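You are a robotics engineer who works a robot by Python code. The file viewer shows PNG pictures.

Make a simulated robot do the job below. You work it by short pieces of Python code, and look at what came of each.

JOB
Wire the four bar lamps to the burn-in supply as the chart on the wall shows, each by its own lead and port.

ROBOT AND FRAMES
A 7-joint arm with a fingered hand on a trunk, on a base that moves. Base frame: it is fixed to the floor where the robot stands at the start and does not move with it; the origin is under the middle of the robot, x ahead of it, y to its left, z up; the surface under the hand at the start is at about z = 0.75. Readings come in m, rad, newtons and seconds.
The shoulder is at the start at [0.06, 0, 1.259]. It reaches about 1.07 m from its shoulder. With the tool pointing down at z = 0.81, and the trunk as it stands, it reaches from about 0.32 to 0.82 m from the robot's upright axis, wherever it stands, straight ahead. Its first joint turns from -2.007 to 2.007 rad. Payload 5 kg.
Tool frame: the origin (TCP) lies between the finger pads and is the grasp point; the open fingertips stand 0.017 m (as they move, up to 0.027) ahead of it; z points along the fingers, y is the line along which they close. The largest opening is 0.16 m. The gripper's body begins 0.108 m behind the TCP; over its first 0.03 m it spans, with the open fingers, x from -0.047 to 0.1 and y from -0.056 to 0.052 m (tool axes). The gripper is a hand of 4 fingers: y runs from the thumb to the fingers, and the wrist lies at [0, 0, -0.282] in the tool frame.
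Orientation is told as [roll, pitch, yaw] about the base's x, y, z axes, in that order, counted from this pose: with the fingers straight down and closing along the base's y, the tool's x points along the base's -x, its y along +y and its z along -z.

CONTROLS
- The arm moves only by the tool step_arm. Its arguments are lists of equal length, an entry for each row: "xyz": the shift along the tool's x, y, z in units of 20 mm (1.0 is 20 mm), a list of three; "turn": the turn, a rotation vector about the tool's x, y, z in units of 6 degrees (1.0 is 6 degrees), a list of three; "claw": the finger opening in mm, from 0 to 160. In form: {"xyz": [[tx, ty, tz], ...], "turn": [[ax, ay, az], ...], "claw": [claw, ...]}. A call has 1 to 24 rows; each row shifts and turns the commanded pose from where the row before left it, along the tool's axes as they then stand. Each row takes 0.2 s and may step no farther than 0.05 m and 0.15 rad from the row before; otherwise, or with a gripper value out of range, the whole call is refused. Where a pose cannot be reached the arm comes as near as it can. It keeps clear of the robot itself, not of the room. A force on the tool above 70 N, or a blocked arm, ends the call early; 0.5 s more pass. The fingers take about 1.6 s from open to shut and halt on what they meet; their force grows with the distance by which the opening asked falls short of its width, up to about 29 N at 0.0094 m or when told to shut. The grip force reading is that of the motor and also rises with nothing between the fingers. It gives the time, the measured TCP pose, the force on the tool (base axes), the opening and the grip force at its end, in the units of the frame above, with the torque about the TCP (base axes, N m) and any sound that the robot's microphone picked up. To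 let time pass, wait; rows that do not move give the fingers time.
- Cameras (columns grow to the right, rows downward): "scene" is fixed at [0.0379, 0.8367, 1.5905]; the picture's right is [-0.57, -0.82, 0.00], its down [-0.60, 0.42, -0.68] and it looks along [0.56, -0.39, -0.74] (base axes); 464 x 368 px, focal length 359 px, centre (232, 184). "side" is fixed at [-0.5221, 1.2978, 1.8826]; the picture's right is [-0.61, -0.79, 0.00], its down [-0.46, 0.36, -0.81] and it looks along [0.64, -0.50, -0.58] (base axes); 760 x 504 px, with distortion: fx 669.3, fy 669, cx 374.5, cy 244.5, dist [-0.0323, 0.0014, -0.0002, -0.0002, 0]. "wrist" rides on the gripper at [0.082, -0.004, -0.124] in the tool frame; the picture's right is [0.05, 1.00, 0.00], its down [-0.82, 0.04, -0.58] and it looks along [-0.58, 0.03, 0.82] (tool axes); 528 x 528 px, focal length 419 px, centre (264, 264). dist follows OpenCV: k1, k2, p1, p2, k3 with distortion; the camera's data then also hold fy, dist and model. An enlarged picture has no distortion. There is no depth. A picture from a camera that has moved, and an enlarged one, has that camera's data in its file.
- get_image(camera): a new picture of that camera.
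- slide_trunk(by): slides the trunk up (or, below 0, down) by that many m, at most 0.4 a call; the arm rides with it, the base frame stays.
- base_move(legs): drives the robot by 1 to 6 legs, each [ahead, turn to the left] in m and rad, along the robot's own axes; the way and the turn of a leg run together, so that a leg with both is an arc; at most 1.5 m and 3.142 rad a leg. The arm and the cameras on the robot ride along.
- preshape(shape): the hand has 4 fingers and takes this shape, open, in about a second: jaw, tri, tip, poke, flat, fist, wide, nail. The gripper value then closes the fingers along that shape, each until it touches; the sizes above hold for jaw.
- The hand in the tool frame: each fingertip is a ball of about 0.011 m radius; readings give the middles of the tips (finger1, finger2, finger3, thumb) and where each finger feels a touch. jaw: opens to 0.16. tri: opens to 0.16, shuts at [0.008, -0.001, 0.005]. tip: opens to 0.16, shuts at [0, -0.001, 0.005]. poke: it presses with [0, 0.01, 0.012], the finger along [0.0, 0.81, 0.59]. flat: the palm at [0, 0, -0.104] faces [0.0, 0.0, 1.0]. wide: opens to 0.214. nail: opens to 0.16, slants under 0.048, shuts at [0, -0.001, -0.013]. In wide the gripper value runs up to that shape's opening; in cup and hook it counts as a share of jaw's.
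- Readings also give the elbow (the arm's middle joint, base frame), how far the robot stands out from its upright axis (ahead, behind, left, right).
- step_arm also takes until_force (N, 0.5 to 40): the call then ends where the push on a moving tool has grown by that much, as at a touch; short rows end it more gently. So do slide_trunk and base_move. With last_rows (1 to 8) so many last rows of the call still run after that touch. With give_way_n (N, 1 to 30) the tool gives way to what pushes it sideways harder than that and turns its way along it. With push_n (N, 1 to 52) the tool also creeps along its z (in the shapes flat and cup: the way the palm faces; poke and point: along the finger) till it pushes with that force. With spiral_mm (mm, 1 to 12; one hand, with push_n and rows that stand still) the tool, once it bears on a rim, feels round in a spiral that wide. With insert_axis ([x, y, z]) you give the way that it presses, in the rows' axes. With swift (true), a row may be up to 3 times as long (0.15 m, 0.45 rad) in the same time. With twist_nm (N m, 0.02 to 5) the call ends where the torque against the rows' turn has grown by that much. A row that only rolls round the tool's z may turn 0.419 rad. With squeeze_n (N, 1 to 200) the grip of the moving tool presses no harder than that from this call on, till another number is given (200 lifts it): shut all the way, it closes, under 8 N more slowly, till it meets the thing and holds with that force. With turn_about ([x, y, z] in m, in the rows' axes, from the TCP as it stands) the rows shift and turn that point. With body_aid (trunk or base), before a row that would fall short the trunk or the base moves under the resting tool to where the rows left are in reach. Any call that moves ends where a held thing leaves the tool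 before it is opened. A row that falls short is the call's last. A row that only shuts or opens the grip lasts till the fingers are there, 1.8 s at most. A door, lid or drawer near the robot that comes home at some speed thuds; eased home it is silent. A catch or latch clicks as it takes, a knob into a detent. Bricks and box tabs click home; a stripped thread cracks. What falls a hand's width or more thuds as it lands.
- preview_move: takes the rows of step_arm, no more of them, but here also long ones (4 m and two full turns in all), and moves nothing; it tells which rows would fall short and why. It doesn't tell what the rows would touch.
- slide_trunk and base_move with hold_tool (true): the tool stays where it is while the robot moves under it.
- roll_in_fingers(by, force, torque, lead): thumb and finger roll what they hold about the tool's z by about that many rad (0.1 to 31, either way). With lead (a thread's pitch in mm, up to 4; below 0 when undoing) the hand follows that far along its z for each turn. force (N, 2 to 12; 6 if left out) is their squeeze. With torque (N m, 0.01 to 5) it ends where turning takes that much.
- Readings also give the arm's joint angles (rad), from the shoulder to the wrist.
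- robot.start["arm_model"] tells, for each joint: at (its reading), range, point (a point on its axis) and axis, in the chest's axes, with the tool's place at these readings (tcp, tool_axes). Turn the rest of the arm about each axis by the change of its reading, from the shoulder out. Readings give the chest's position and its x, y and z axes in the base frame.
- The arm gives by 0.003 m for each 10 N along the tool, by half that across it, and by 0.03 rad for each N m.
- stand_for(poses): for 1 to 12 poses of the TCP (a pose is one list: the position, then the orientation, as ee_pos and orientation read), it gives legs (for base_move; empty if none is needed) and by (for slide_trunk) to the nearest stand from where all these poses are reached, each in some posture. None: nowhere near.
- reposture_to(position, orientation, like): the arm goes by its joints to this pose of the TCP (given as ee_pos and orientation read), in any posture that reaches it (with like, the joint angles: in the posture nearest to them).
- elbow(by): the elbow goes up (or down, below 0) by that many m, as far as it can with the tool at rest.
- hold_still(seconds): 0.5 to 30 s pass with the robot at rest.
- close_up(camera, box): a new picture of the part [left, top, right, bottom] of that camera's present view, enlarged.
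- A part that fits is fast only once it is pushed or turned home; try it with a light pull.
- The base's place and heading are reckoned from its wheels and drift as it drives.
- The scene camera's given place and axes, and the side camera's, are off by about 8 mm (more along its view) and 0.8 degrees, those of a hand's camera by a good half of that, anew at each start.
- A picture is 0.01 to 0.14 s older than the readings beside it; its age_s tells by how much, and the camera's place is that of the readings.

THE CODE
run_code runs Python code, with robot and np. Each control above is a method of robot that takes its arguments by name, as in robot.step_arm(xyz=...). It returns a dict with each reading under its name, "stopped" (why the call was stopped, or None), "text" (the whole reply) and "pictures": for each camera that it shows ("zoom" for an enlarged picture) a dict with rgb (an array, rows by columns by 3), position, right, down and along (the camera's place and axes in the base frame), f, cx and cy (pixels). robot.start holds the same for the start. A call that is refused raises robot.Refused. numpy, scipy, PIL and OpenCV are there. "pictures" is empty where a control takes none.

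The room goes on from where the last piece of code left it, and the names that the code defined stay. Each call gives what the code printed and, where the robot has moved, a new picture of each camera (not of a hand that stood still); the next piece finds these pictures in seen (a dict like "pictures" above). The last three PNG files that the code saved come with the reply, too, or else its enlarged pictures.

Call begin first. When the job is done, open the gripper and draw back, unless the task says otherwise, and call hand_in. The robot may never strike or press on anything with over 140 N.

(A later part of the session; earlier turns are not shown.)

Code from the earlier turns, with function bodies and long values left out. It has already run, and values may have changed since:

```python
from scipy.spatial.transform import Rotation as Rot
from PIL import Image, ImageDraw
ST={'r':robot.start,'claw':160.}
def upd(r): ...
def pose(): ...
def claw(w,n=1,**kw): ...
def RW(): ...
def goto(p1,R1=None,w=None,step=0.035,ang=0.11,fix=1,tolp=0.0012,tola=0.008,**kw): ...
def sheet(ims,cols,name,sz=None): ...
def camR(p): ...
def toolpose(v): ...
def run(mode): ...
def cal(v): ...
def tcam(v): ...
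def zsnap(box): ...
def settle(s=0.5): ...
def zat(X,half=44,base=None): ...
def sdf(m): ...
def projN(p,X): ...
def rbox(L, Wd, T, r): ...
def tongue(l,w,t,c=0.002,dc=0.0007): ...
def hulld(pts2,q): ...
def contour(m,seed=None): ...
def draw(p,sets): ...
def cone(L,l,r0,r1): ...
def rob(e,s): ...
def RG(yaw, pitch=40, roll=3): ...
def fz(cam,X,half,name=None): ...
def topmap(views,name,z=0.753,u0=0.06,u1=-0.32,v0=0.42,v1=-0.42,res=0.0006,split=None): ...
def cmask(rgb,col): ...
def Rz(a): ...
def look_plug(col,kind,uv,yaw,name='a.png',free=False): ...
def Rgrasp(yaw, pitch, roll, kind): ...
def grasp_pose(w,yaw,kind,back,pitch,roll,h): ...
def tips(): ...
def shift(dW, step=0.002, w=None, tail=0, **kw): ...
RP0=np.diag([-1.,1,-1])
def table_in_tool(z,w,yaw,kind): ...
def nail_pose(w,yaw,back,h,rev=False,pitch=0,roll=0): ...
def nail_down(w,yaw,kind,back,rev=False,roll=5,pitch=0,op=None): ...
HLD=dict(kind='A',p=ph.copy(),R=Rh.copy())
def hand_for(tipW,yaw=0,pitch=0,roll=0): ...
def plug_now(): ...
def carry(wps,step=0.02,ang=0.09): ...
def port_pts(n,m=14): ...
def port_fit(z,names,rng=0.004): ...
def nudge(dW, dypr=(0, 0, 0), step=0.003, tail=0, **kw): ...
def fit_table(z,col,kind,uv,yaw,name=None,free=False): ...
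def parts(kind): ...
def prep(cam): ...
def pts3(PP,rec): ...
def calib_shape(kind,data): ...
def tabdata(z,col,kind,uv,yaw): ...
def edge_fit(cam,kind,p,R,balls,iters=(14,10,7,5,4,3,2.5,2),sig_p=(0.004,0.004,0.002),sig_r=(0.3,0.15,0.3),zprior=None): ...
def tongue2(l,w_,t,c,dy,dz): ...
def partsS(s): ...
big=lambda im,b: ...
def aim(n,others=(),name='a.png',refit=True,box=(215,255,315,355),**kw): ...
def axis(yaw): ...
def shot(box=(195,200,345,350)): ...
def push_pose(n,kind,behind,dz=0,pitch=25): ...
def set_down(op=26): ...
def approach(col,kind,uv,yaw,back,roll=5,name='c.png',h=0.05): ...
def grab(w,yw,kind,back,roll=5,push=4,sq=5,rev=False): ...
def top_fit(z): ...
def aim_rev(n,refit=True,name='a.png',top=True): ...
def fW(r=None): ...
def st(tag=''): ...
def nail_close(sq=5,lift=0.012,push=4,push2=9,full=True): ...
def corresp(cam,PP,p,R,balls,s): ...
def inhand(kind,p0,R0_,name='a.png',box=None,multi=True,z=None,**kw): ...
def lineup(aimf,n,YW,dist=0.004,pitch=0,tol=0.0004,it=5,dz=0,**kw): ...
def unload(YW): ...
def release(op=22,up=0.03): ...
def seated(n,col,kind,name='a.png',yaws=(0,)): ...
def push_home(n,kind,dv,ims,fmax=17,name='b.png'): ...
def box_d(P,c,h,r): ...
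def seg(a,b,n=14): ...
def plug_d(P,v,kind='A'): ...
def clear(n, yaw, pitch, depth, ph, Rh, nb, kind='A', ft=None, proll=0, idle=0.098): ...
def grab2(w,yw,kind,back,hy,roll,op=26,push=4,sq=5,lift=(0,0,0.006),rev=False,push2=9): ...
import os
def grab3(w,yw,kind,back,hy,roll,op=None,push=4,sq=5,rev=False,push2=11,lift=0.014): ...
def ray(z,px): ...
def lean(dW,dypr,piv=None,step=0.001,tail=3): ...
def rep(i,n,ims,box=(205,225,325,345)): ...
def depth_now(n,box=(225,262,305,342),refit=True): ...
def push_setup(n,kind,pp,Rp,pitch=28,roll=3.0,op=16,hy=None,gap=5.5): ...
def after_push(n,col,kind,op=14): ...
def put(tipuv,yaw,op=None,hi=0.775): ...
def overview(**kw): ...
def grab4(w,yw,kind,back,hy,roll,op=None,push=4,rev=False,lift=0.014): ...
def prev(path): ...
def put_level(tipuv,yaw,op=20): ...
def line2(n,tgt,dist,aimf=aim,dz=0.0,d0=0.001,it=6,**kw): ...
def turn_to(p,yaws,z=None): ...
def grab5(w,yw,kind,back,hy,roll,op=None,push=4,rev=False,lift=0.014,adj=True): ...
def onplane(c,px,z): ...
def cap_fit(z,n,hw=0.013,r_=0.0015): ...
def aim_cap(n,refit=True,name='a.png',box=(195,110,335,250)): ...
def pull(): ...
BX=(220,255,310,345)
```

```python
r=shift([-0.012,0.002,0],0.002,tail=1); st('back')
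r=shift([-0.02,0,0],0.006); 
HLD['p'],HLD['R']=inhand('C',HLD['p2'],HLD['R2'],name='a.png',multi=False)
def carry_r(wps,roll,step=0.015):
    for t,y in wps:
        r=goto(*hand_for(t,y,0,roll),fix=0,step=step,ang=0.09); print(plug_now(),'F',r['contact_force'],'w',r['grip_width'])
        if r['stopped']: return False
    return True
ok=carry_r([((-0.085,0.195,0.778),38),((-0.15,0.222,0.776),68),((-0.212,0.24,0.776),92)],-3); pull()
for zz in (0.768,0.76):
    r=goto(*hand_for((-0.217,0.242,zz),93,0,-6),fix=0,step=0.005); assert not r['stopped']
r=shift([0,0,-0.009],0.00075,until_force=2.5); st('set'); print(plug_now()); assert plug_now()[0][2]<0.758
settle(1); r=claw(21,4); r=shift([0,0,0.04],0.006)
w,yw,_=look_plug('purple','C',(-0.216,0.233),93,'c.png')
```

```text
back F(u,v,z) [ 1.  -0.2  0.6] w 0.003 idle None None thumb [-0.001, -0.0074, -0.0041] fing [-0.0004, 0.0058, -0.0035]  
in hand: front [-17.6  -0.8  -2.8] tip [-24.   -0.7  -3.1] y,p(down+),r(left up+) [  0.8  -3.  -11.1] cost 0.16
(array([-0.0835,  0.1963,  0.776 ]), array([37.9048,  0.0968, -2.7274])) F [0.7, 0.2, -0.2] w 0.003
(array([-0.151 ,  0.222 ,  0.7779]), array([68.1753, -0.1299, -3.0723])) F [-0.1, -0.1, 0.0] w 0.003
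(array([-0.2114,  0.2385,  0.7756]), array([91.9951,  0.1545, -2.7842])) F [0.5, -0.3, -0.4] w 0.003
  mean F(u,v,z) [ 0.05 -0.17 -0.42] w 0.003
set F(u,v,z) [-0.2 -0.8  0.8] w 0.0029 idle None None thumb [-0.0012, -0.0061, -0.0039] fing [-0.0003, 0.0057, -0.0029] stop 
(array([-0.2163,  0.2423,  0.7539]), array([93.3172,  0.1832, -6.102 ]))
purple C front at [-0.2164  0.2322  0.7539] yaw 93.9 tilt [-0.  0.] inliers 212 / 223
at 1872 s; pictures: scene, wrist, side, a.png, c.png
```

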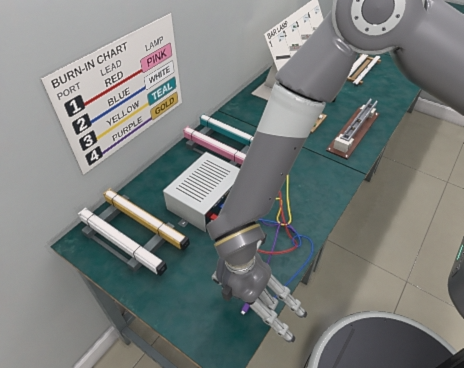

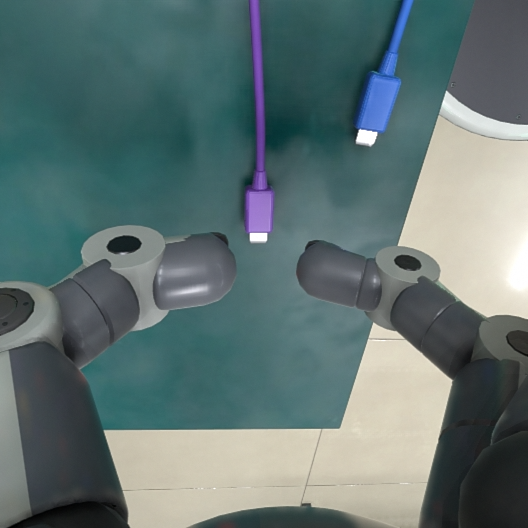

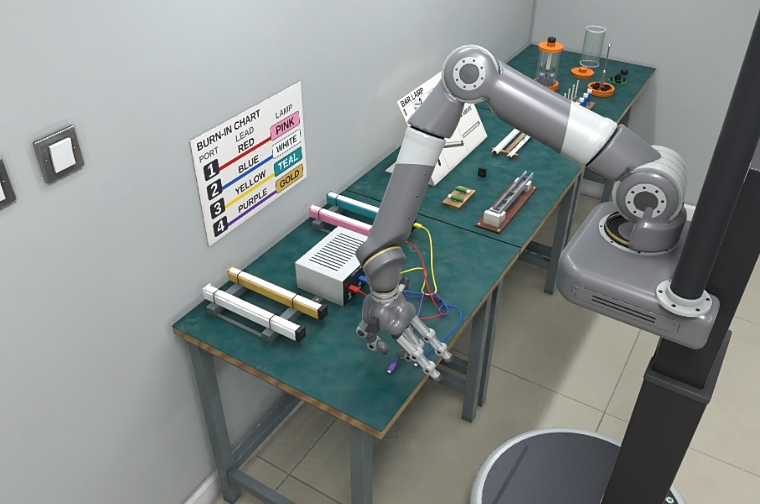

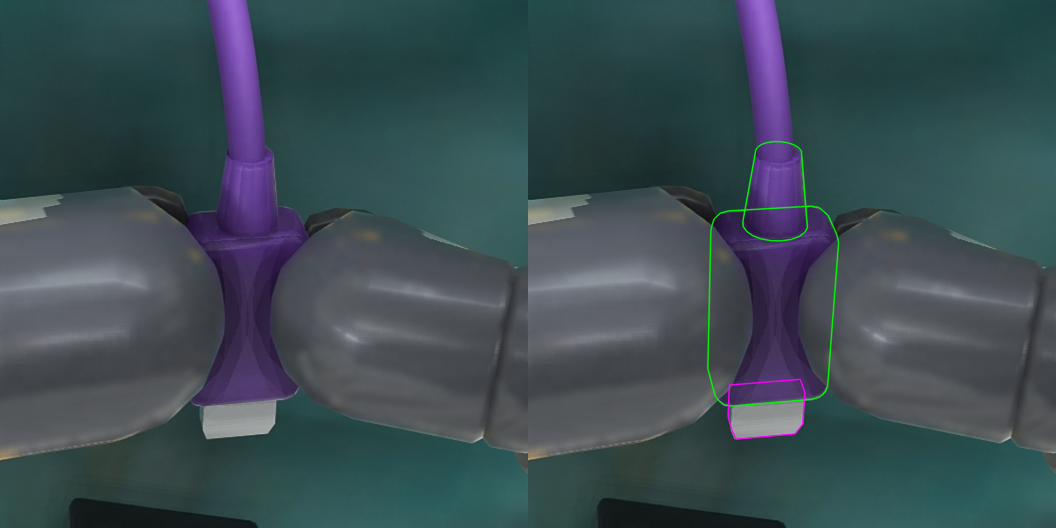

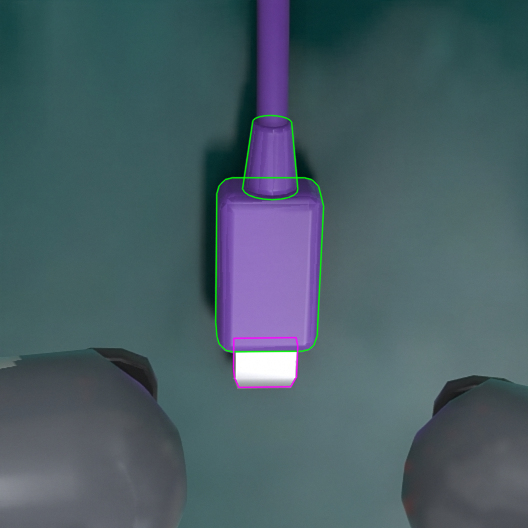

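```python
def grab6(w,yw,kind,back,roll,pitch,op=22,sq=14,push=4):
    c=np.array(w[:2])-(back-0.006*np.sin(np.radians(pitch)))*axis(yw)[:2]
    p,R=nail_pose(c,yw,0,0.028,False,pitch,roll); r=goto(p,R,w=op,step=0.008,fix=0); st('hover')
    nail_down(c,yw,kind,0,roll=roll,op=op,pitch=pitch)
    box=(195,180,345,330); HLD.update(kind=kind,box=box,RP=RP0)
    zg=cal(zsnap(box)); pt,Rt=table_in_tool(zg,w,yw,kind); print('table in tool',pt*1000)
    pf,Rf=inhand(kind,pt,Rt,name=None,z=zg['raw'],multi=True); ims=[ST['im']]
    cc=pf+Rf@[-back,0,0]; print('pinch spot in tool',cc*1000)
    p,R=pose(); d=RW().T@R@[np.clip(cc[0],-0.002,0.002),cc[1]+0.0015,0]; d[2]=0
    if np.linalg.norm(d)>0.0009:
        shift([0,0,0.001]); shift(d,0.002,tail=1); shift([0,0,-0.003],0.00075,until_force=2.5)
    r=claw(ST['claw'],3,push_n=push)
    r=claw(0,3,push_n=push,squeeze_n=5); st('closed %.4f'%pose()[0][2])
    r=claw(0,4,squeeze_n=min(12,sq)); st('12 N %.4f gf %.0f'%(pose()[0][2],r['gripper_force']))
    r=claw(0,6,squeeze_n=sq); st('full %.4f gf %.0f'%(pose()[0][2],r['gripper_force'])); ims.append(shot(box))
    r=shift([0,0,0.005],0.0015,tail=1); r=shift([0,0,0.006],0.003,tail=1); st('lifted gf %.0f'%r['gripper_force'])
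    HLD['p'],HLD['R']=inhand(kind,pf*[1,0,1]+[0,-0.0016,0],Rt,name='t.png',box=box,multi=True)
    t=np.array(Image.open('t.png')); sheet(ims+[t[:,:528],t[:,528:]],4,'a.png',sz=400); os.remove('t.png')
grab6(w,yw,'C',0.018,-0.5,12)
for i in range(4):
    r=shift([0.004,0,0.002],0.002); r=shift([-0.004,0,-0.002],0.002); r=upd(robot.hold_still(seconds=2)); st('t %.0f gf %.0f'%(r['time'],r['gripper_force']))
    HLD['p'],HLD['R']=inhand('C',HLD['p'],HLD['R'],name='b.png',multi=False)
```

```text
hover F(u,v,z) [ 0.5 -0.4  0.3] w 0.0213 idle None None thumb None fing None  
t 1877.7 stop None p [0.3131, 0.5945, 0.7493] o [-0.004, -0.208, 2.001] F [0.7, 0.8, 0.8] T [0.02, -0.01, 0.01] w 0.0213 gf 0.0
    mean force : [-0.25, -0.06, 0.73]
    touch : [None, [0.0054, 0.0152, -0.0008], None, None]
table in tool [-17.1749  -4.4625  -0.3681]
in hand: front [-16.2  -4.3  -0.8] tip [-22.5  -4.3   0.5] y,p(down+),r(left up+) [-0.2 11.7  0.2] cost 0.11
pinch spot in tool [ 1.4217 -4.2129 -4.4667]
closed 0.7486 F(u,v,z) [ 0.3 -0.   4. ] w 0.0087 idle None None thumb [0.0039, -0.0087, -0.0055] fing [0.0013, 0.0054, -0.0073]  
12 N 0.7485 gf 5 F(u,v,z) [ 0.  -0.2  3.2] w 0.0084 idle None None thumb [0.0028, -0.0078, -0.0072] fing [0.0015, 0.0054, -0.0087]  
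full 0.7485 gf 5 F(u,v,z) [-0.1 -0.2  3.4] w 0.0084 idle None None thumb [0.0027, -0.0082, -0.0072] fing [0.0006, 0.0042, -0.0092]  
lifted gf 6 F(u,v,z) [-0.3 -0.9 -0.3] w 0.0051 idle None None thumb [0.0001, -0.009, -0.0021] fing [-0.0011, 0.0039, -0.0036]  
in hand: front [-17.5  -1.8   1.3] tip [-23.8  -1.6   2.4] y,p(down+),r(left up+) [ 1.7  9.5 10.3] cost 0.09
t 1890 gf 6 F(u,v,z) [ 0.1  0.  -0. ] w 0.0051 idle None None thumb [0.0002, -0.0082, -0.0012] fing [0.0002, 0.0044, -0.0037]  
in hand: front [-17.6  -1.6   1.5] tip [-23.9  -1.5   2.5] y,p(down+),r(left up+) [1.1 9.4 6.6] cost 0.13
t 1894 gf 6 F(u,v,z) [-0.  -0.2 -0.2] w 0.0051 idle None None thumb [0.0002, -0.0077, -0.0018] fing [-0.0002, 0.0041, -0.0037]  
in hand: front [-17.6  -1.6   1.5] tip [-23.9  -1.5   2.6] y,p(down+),r(left up+) [1.2 9.4 6.6] cost 0.12
t 1899 gf 7 F(u,v,z) [ 0.  -0.1 -0.2] w 0.0051 idle None None thumb [0.0002, -0.0083, -0.0021] fing [-0.0001, 0.0038, -0.0035]  
in hand: front [-17.6  -1.6   1.5] tip [-23.9  -1.5   2.5] y,p(down+),r(left up+) [1.1 9.4 6.4] cost 0.12
t 1903 gf 6 F(u,v,z) [ 0.2 -0.2 -0.1] w 0.0051 idle None None thumb [-0.0001, -0.0087, -0.0024] fing [-0.0003, 0.0048, -0.0043]  
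in hand: front [-17.6  -1.6   1.5] tip [-23.9  -1.5   2.5] y,p(down+),r(left up+) [1.1 9.4 6.3] cost 0.13
at 1903 s; pictures: scene, wrist, side, a.png, b.png
```

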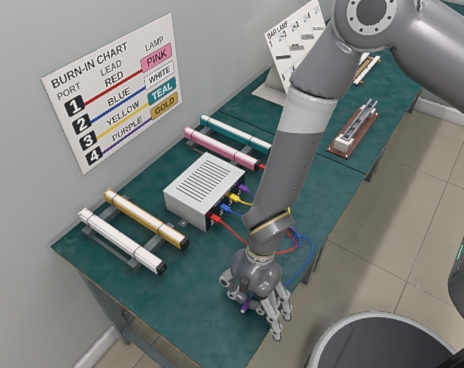

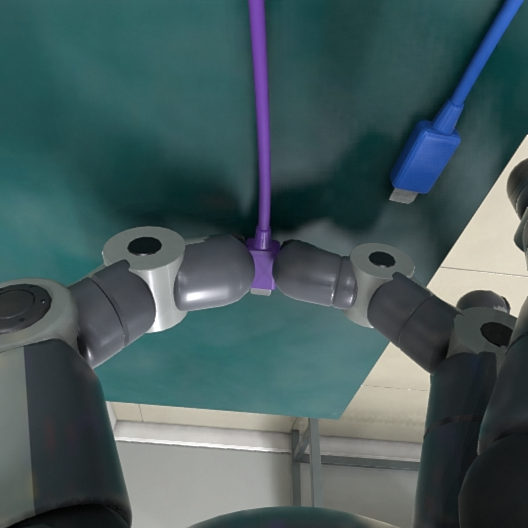

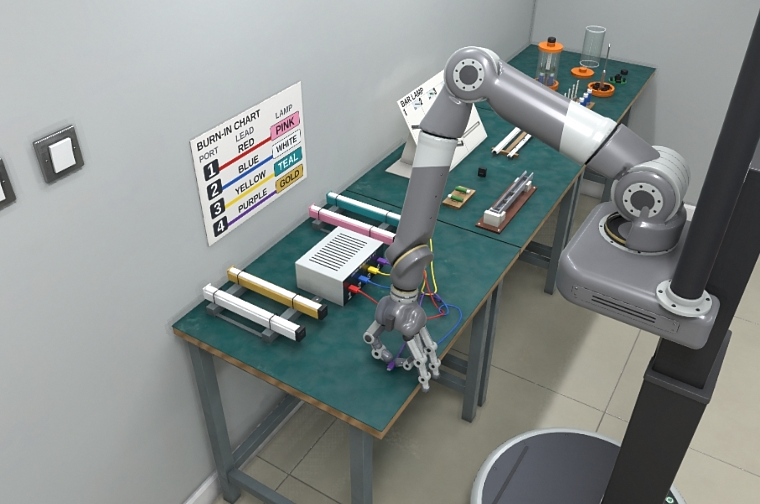

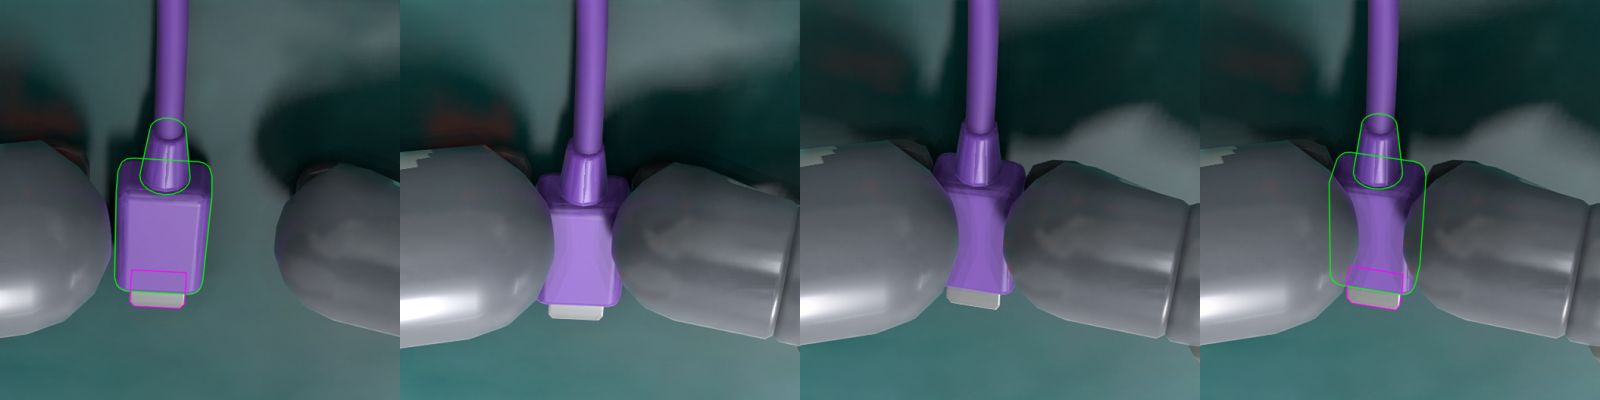

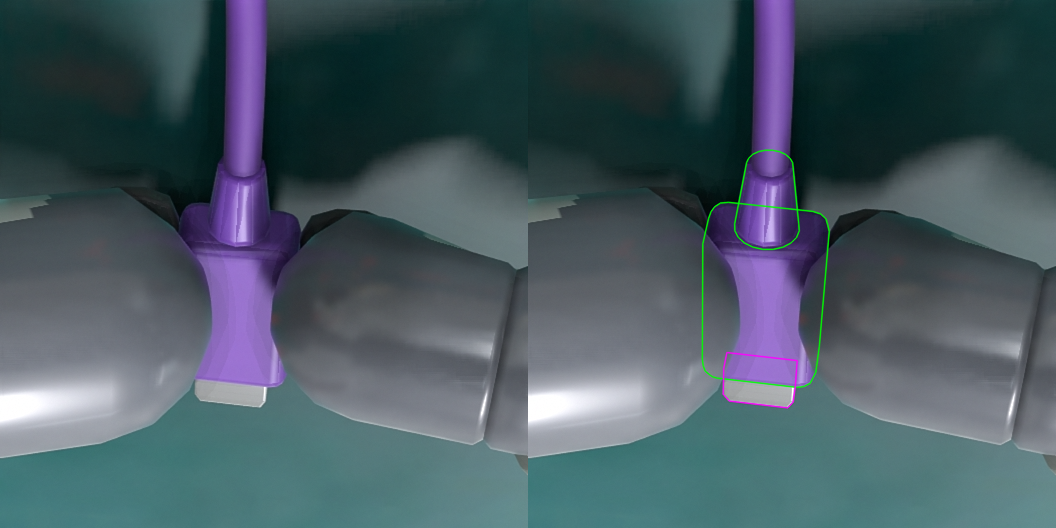

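```python
r=shift([0,0,-0.014],0.00075,until_force=2.5); st('set %.4f'%pose()[0][2]); assert pose()[0][2]<0.754
settle(1); r=claw(21,4); r=shift([0,0,0.04],0.006)
w,yw=approach('purple','C',(-0.216,0.232),94,0.018,roll=0,h=0.045)
assert abs(yw-94)<12
grab6(w,yw,'C',0.018,0,0,sq=15,push=5)
for i in range(4):
    r=shift([0.004,0,0.002],0.002); r=shift([-0.004,0,-0.002],0.002); r=upd(robot.hold_still(seconds=2)); st('t %.0f gf %.0f'%(r['time'],r['gripper_force']))
    HLD['p'],HLD['R']=inhand('C',HLD['p'],HLD['R'],name='b.png',multi=False)
```

```text
set 0.7531 F(u,v,z) [-0.1 -0.3  0.9] w 0.0051 idle None None thumb [0.0007, -0.0087, -0.0023] fing [0.0002, 0.0055, -0.0043] stop 
purple C front at [-0.2144  0.23    0.754 ] yaw 95.1 tilt [-0. -0.] inliers 212 / 221
[[-0.3391  0.1759  0.8097]
 [-0.2393  0.2125  0.8058]
 [-0.3421  0.2355  0.8096]
 [-0.1925  0.2157  0.8079]]
hover F(u,v,z) [0.  0.6 0.6] w 0.0228 idle None None thumb None fing None  
t 1917.7 stop None p [0.3177, 0.5908, 0.7478] o [-0.004, -0.001, 2.017] F [-0.4, -0.5, 1.0] T [0.03, 0.01, 0.0] w 0.0228 gf 0.1
    mean force : [-0.02, 0.05, 0.92]
    touch : [None, [0.0004, 0.0201, -0.0005], None, None]
table in tool [-19.0046  -3.1157  -5.6973]
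in hand: front [-19.2  -2.4  -5.3] tip [-25.6  -2.4  -5.3] y,p(down+),r(left up+) [-0.  -0.4  0.3] cost 0.09
pinch spot in tool [-1.1724 -2.3491 -5.165 ]
closed 0.7478 F(u,v,z) [-0.  -0.2  4.8] w 0.0111 idle None None thumb [-0.0006, -0.014, -0.0052] fing [-0.0005, 0.0086, -0.0066]  
12 N 0.7475 gf 11 F(u,v,z) [ 0.4 -0.1  3. ] w 0.0087 idle None None thumb [0.0007, -0.0081, -0.0094] fing [0.0004, 0.0061, -0.0084]  
full 0.7479 gf 15 F(u,v,z) [ 0.4 -0.4  4.1] w 0.0074 idle None None thumb [0.0004, -0.0082, -0.01] fing [-0.0003, 0.0065, -0.0086]  
lifted gf 15 F(u,v,z) [ 0.4  0.5 -0.1] w 0.0058 idle None None thumb [0.0003, -0.0079, -0.0042] fing [0.0, 0.005, -0.0043]  
in hand: front [-13.6  -1.4  -9.5] tip [-20.   -1.4  -9.9] y,p(down+),r(left up+) [  0.3  -3.6 -46.4] cost 0.54
t 1930 gf 15 F(u,v,z) [-0.1 -0.2 -0. ] w 0.0058 idle None None thumb [0.0001, -0.0075, -0.0041] fing [-0.0006, 0.005, -0.0051]  
in hand: front [-14.2  -1.1  -9.3] tip [-20.6  -1.   -9.9] y,p(down+),r(left up+) [  1.   -5.2 -53.6] cost 0.57
t 1934 gf 15 F(u,v,z) [ 0.1  0.  -0.2] w 0.0058 idle None None thumb [0.0003, -0.008, -0.0037] fing [0.0, 0.0049, -0.0038]  
in hand: front [-15.3  -0.5  -9.5] tip [-21.5  -0.3 -11.2] y,p(down+),r(left up+) [  1.9 -16.3 -70.6] cost 0.55
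t 1938 gf 15 F(u,v,z) [-0.2 -0.  -0.2] w 0.0058 idle None None thumb [-0.0001, -0.0077, -0.004] fing [0.0006, 0.0051, -0.0036]  
in hand: front [-12.1  -0.7 -10.5] tip [-18.5  -0.5 -10. ] y,p(down+),r(left up+) [  1.    4.3 -65.6] cost 0.62
t 1941 gf 15 F(u,v,z) [-0.1 -0.  -0.2] w 0.0058 idle None None thumb [0.0, -0.0075, -0.0046] fing [0.0001, 0.0054, -0.0042]  
in hand: front [-15.1  -0.9  -8.7] tip [-21.4  -0.8  -9.7] y,p(down+),r(left up+) [  1.2  -8.8 -76.6] cost 0.53
at 1941 s; pictures: scene, wrist, side, c.png, a.png, b.png
```

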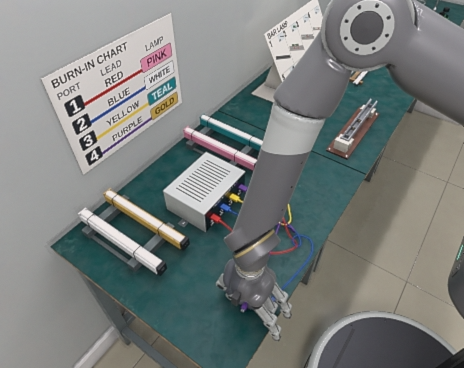

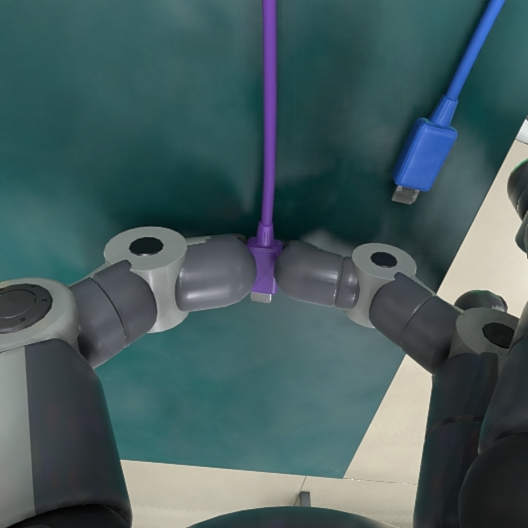

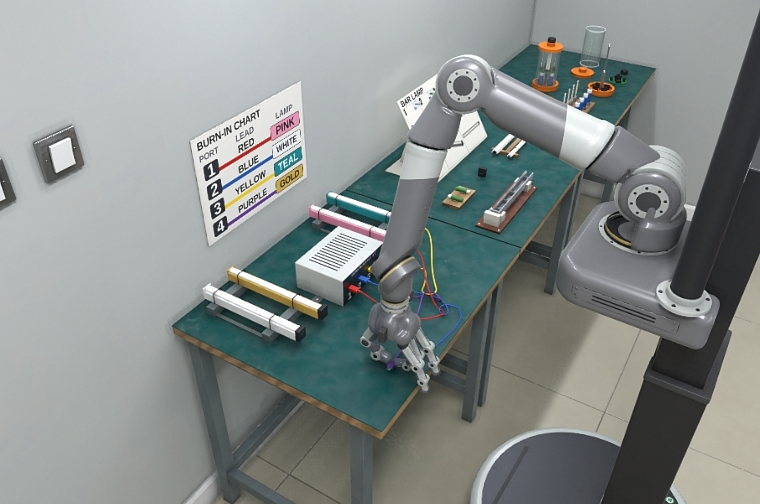

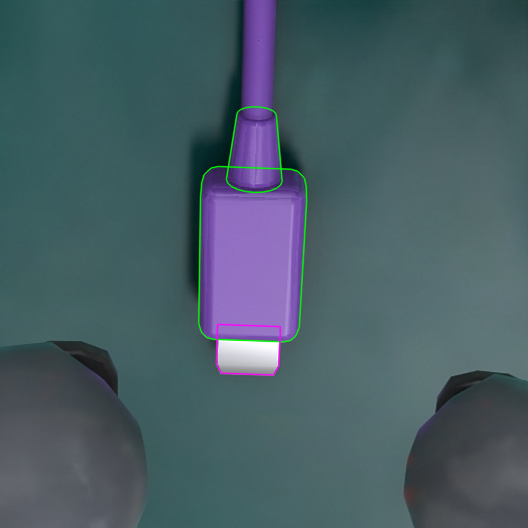

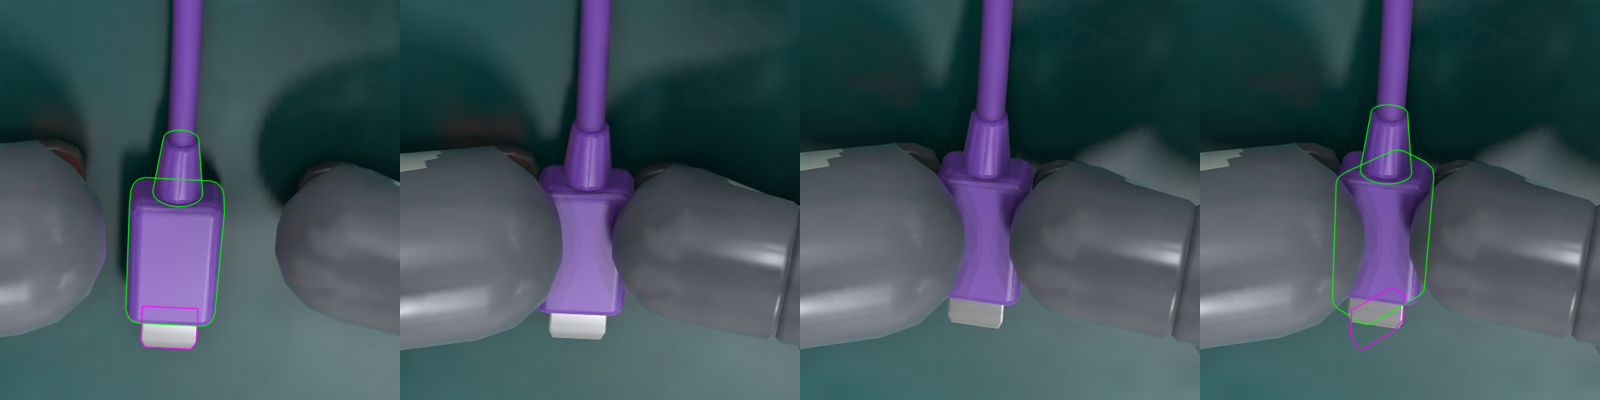

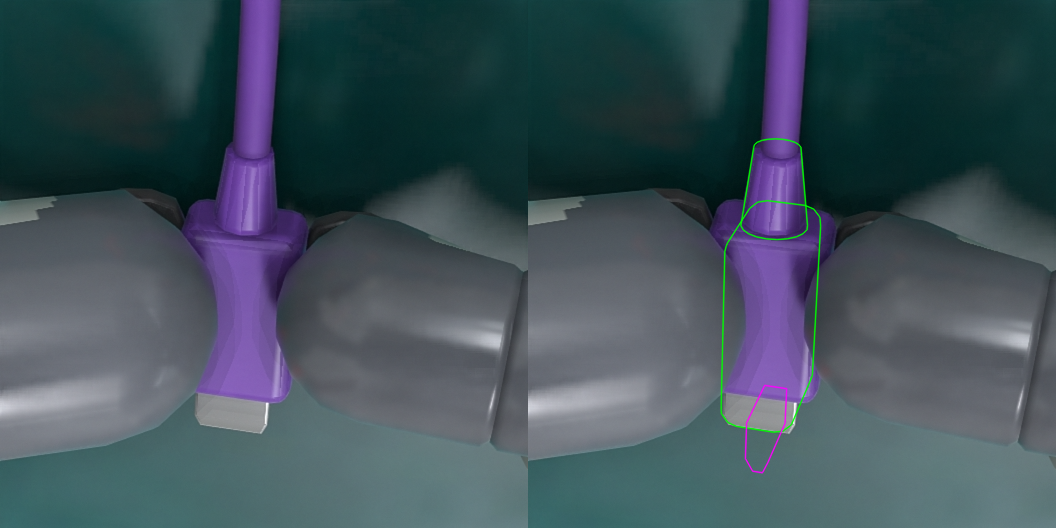

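```python
HLD['p'],HLD['R']=inhand('C',[-0.0178,-0.0016,-0.0034],RP0@Rot.from_euler('x',5,degrees=True).as_matrix(),name='a.png',multi=False)
print(plug_now())
```

```text
in hand: front [-16.3  -1.4  -3.3] tip [-22.7  -1.4  -3.4] y,p(down+),r(left up+) [ 0.  -0.6  8.8] cost 0.14
(array([-0.2143,  0.2363,  0.7607]), array([95.0869, -0.652 ,  8.4444]))
at 1941 s; pictures: a.png
```

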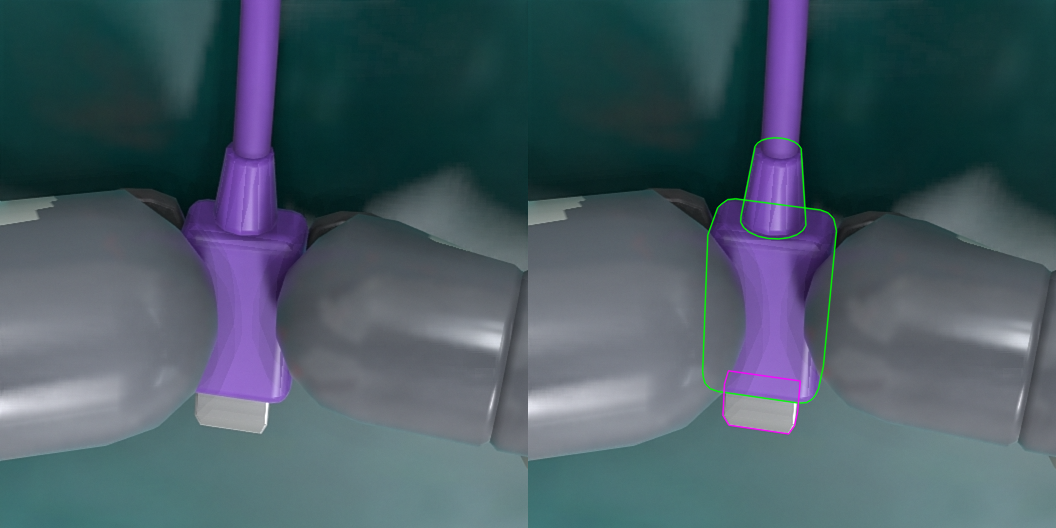

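```python
def line3(n,tgt,dist,dz=0.0,d0=0.001,it=4,tol=0.0004,**kw):
    tgt=np.array(tgt,float); ty=np.tan(np.radians(tgt[0])); tp=np.tan(np.radians(tgt[1]))
    for i in range(it+1):
        err,e=aim(n,refit=False,**kw)
        u=err[0] if abs(err[0]+dist)<0.0013 else -dist
        want=np.array([u,(u-d0)*ty,dz-(u-d0)*tp]); d=want-err; de=tgt-e
        if (abs(d).max()<tol and abs(de).max()<0.7) or i==it: break
        r=nudge(d*(1 if np.linalg.norm(d)>0.002 else 0.75),de*(abs(de)>0.45),step=0.002 if np.linalg.norm(d)>0.004 else 0.001,tail=2); st('adj')
        if np.linalg.norm(fW())>2.5: print('force: stop'); break
    return err,e
r=shift([0,0,0.025],0.006)
ok=carry_r([((-0.16,0.224,0.792),72),((-0.09,0.198,0.796),38),((-0.045,0.170,0.797),13.5)],2); assert ok
r=goto(*hand_for((-0.016,0.18-0.017*np.tan(np.radians(13.5)),0.7955),13.5,-0.5,1),fix=0,step=0.004); st('near')
err,e=aim('gold',box=(215,255,315,355))
```

```text
(array([-0.1596,  0.2233,  0.7948]), array([71.8907,  0.0397,  2.085 ])) F [-0.8, 0.1, 0.2] w 0.0057
(array([-0.0887,  0.1985,  0.7948]), array([38.085 ,  0.326 ,  2.1999])) F [-0.6, -0.4, 0.3] w 0.0057
(array([-0.0454,  0.1689,  0.796 ]), array([13.2753, -0.1324,  2.2567])) F [0.2, -0.3, 0.0] w 0.0057
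near F(u,v,z) [ 0.5 -0.5 -0.1] w 0.0057 idle None None thumb [0.0008, -0.008, -0.0035] fing [-0.0006, 0.0049, -0.0043]  
in hand: front [-16.5  -1.5  -3.1] tip [-22.9  -1.5  -3.2] y,p(down+),r(left up+) [-0.  -1.1  9.3] cost 0.15
port shift [ 0.2  0.6 -1.1] score 51.6 TIP rel. port (mm) [-16.1  -4.3   0.6] ypr [13.5 -1.1  1.3]
at 1950 s; pictures: scene, wrist, side, a.png
```

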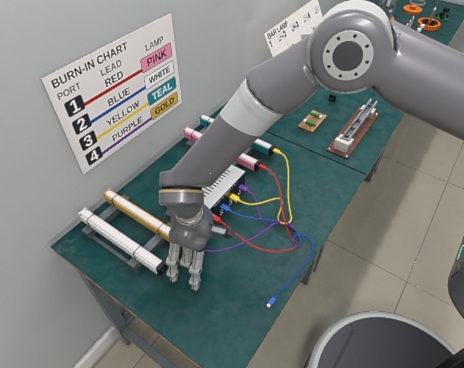

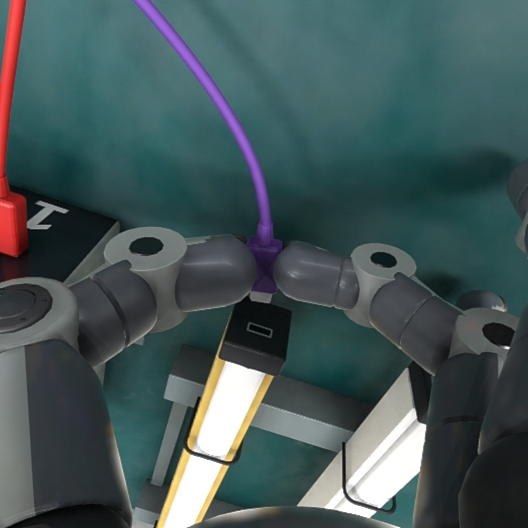

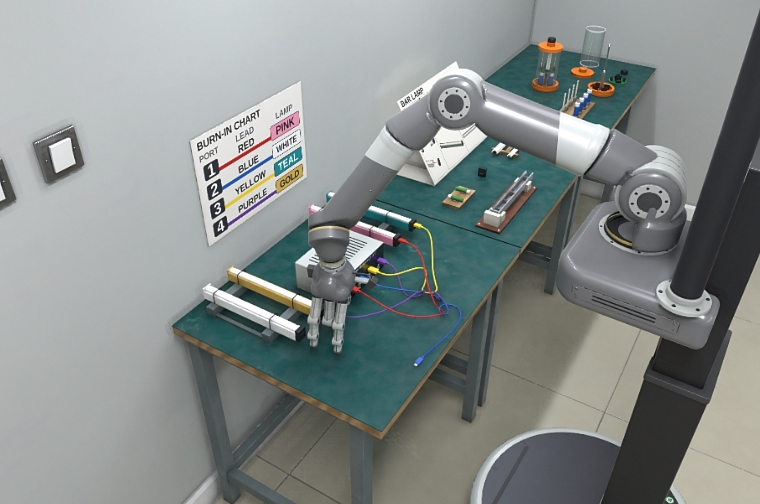

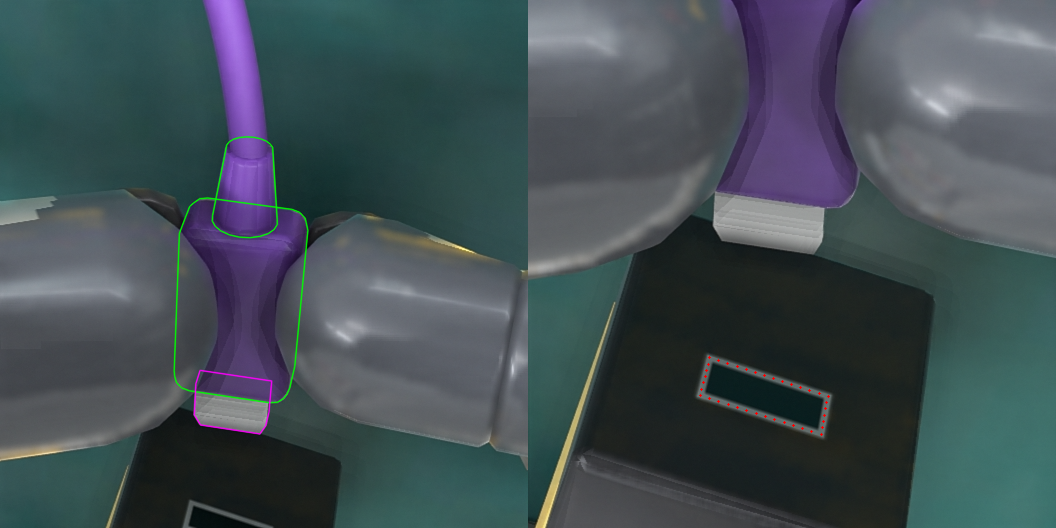

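```python
HLD['p']=np.array([-0.0167,-0.0015,-0.0029])
BX=(218,250,310,342)
err,e=line3('gold',(13.5,-1,0.8),0.003,box=BX); st('lined')
ims=[shot(BX)]
if np.linalg.norm(fW())<2.5 and ST['r']['grip_width']>0.0052:
    d=np.array([np.cos(np.radians(13.5)),np.sin(np.radians(13.5)),0.015])
    for i in range(4):
        r=shift(0.0011*d,0.0006,tail=3); rep(i,'gold',ims,BX)
        if np.linalg.norm(fW())>3.5: break
sheet(ims[-6:],3,'b.png')
```

```text
port shift [ 0.2  0.6 -1.1] score 51.9 TIP rel. port (mm) [-15.9  -4.4   0.5] ypr [13.5 -1.1  1.3]
adj F(u,v,z) [-0.1 -0.7 -0.2] w 0.0057 idle None None thumb [0.0001, -0.008, -0.0038] fing [-0.0012, 0.0049, -0.0042]  
port shift [ 0.4  0.7 -0.5] score 41.9 TIP rel. port (mm) [-3.7 -1.2 -1. ] ypr [13.6 -1.2  0.8]
adj F(u,v,z) [-0.1 -0.3  0.2] w 0.0057 idle None None thumb [-0.0006, -0.0075, -0.0043] fing [-0.0006, 0.0054, -0.0042]  
port shift [ 0.5  0.3 -0.2] score 40.6 TIP rel. port (mm) [-3.4 -1.1 -0.4] ypr [13.6 -1.2  0.8]
lined F(u,v,z) [-0.3  0.   0.1] w 0.0057 idle None None thumb [0.0006, -0.0086, -0.0038] fing [-0.0014, 0.0043, -0.0035]  
0 F(u,v,z) [-0.2 -0.2  0.1] w 0.0057 idle None None thumb [-0.0004, -0.0075, -0.0038] fing [-0.0009, 0.0046, -0.0041]  
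   tip [-0.7 -1.8  1.8] [13.6 -1.2  0.8] T [0.01, 0.02, -0.02]
1 F(u,v,z) [ 0.1  0.2 -0.4] w 0.0057 idle None None thumb [0.0002, -0.0082, -0.0043] fing [-0.0003, 0.0047, -0.004]  
   tip [-1.1 -0.4  0.1] [13.6 -1.2  0.8] T [0.0, 0.0, 0.0]
2 F(u,v,z) [-2.1  0.   0.5] w 0.0057 idle None None thumb [-0.0005, -0.0081, -0.0047] fing [-0.0006, 0.0053, -0.0039]  
   tip [ 0.4 -0.2 -0.1] [13.6 -1.3  0.8] T [0.02, -0.02, 0.04]
3 F(u,v,z) [-2.6 -0.8  0.3] w 0.0057 idle None None thumb [0.0006, -0.0081, -0.0036] fing [-0.0012, 0.0053, -0.0042]  
   tip [ 0.7  0.  -0.1] [13.6 -1.2  0.8] T [-0.01, -0.01, -0.03]
at 1959 s; pictures: scene, wrist, side, a.png, b.png
```

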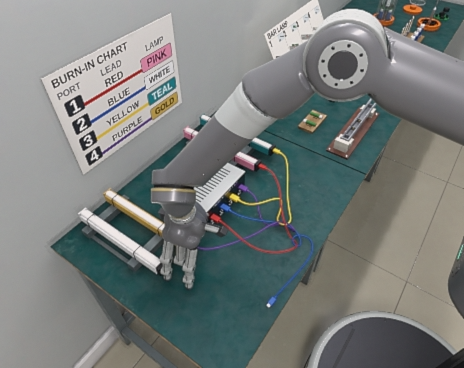

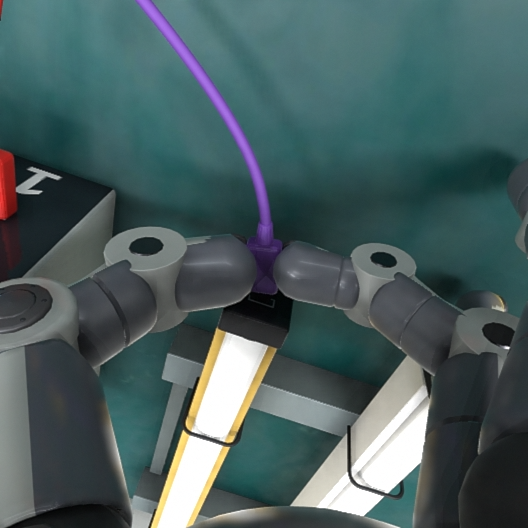

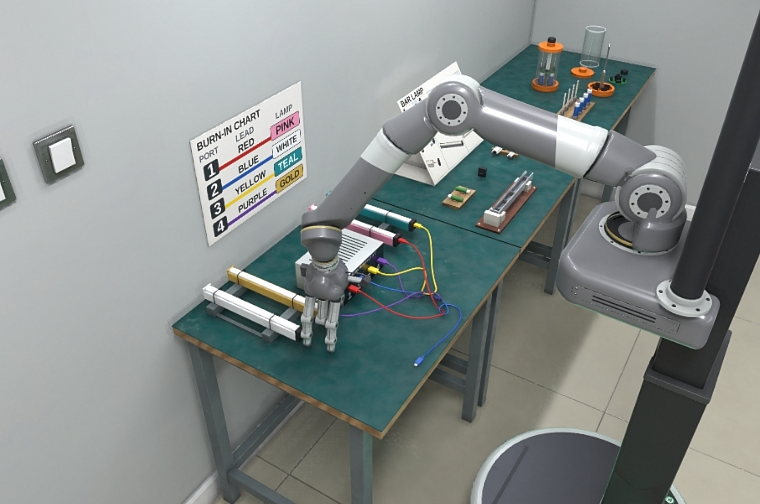

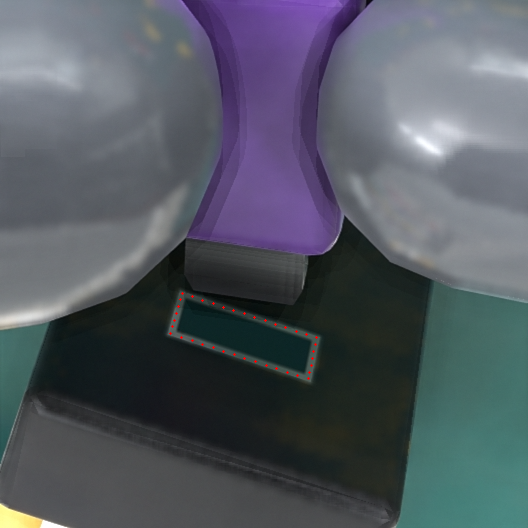

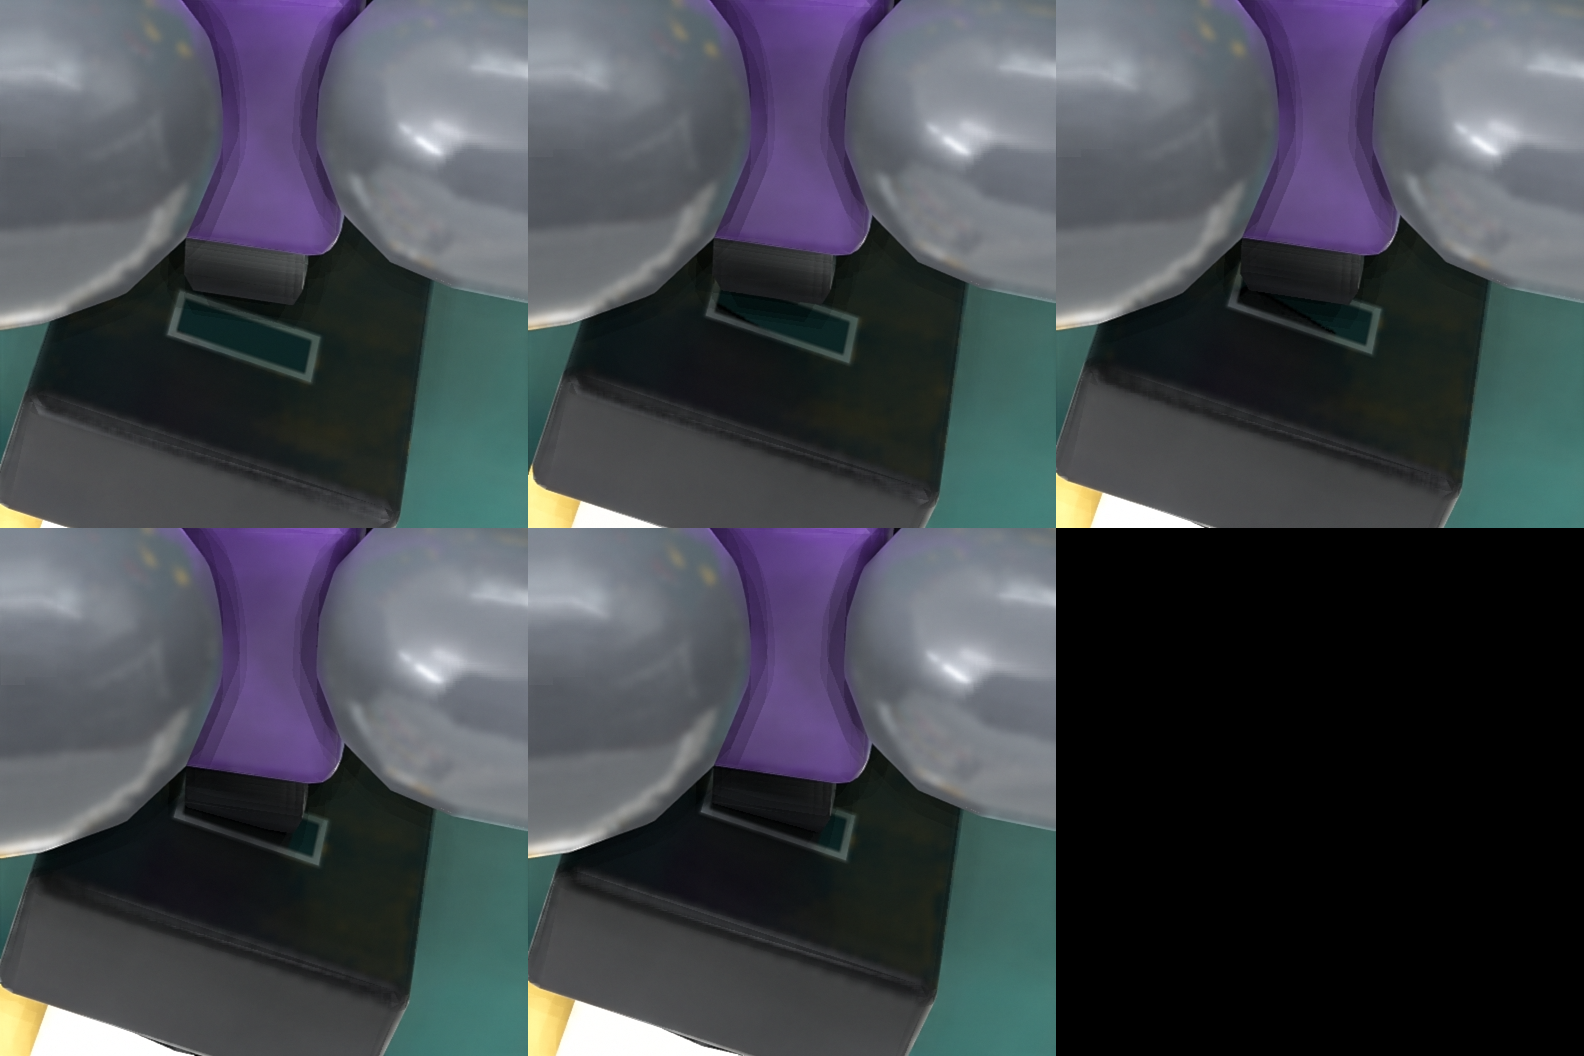

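```python
ims=[]
for i in range(5):
    F=fW(); r=shift([0.0011,0.0002+np.clip(F[1]*0.0001,-0.0002,0.0002),np.clip(F[2]*0.0002,-0.0004,0.0004)],0.0006,tail=3); rep(i,'gold',ims,BX)
    t=ST['r'].get('touch') or [None]*4
    if abs(fW()[0])>8 or t[2] is not None or r['grip_width']<0.0045: break
sheet(ims[-6:],3,'b.png')
pp,Rp=seated('gold','purple','C',yaws=(13,))
```

```text
0 F(u,v,z) [-3.2 -1.5  0.2] w 0.0057 idle None None thumb [0.0002, -0.0082, -0.0044] fing [-0.0002, 0.0054, -0.004]  
   tip [ 1.   0.1 -0.1] [13.6 -1.2  0.8] T [0.03, -0.02, -0.02]
1 F(u,v,z) [-4.5 -0.9 -0.3] w 0.0054 idle None None thumb [-0.0006, -0.0076, -0.0032] fing [-0.0016, 0.005, -0.0022]  
   tip [ 2.1  0.9 -0.7] [13.6 -1.2  0.8] T [-0.01, -0.02, -0.03]
2 F(u,v,z) [-6.3 -1.1  0.8] w 0.0054 idle None None thumb [0.0003, -0.0075, -0.0029] fing [-0.002, 0.0056, -0.0028]  
   tip [ 2.4  0.9 -0.9] [13.6 -1.2  0.8] T [0.03, -0.06, 0.01]
3 F(u,v,z) [-6.6 -0.6  0.1] w 0.0051 idle None [-0.0408, 0.0849, -0.0262] thumb [0.0025, -0.0075, -0.0015] fing [-0.001, 0.0056, -0.0036]  
   tip [4.2 0.2 0.2] [13.8 -1.2  0.9] T [0.02, -0.06, 0.1]
port gold gap 4.4 mm dv,dz [-0.3  0. ] yaw,pitch [13.9 -1.5] port shift [0.  0.1 0.2] score 20
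at 1964 s; pictures: scene, wrist, side, b.png, a.png
```

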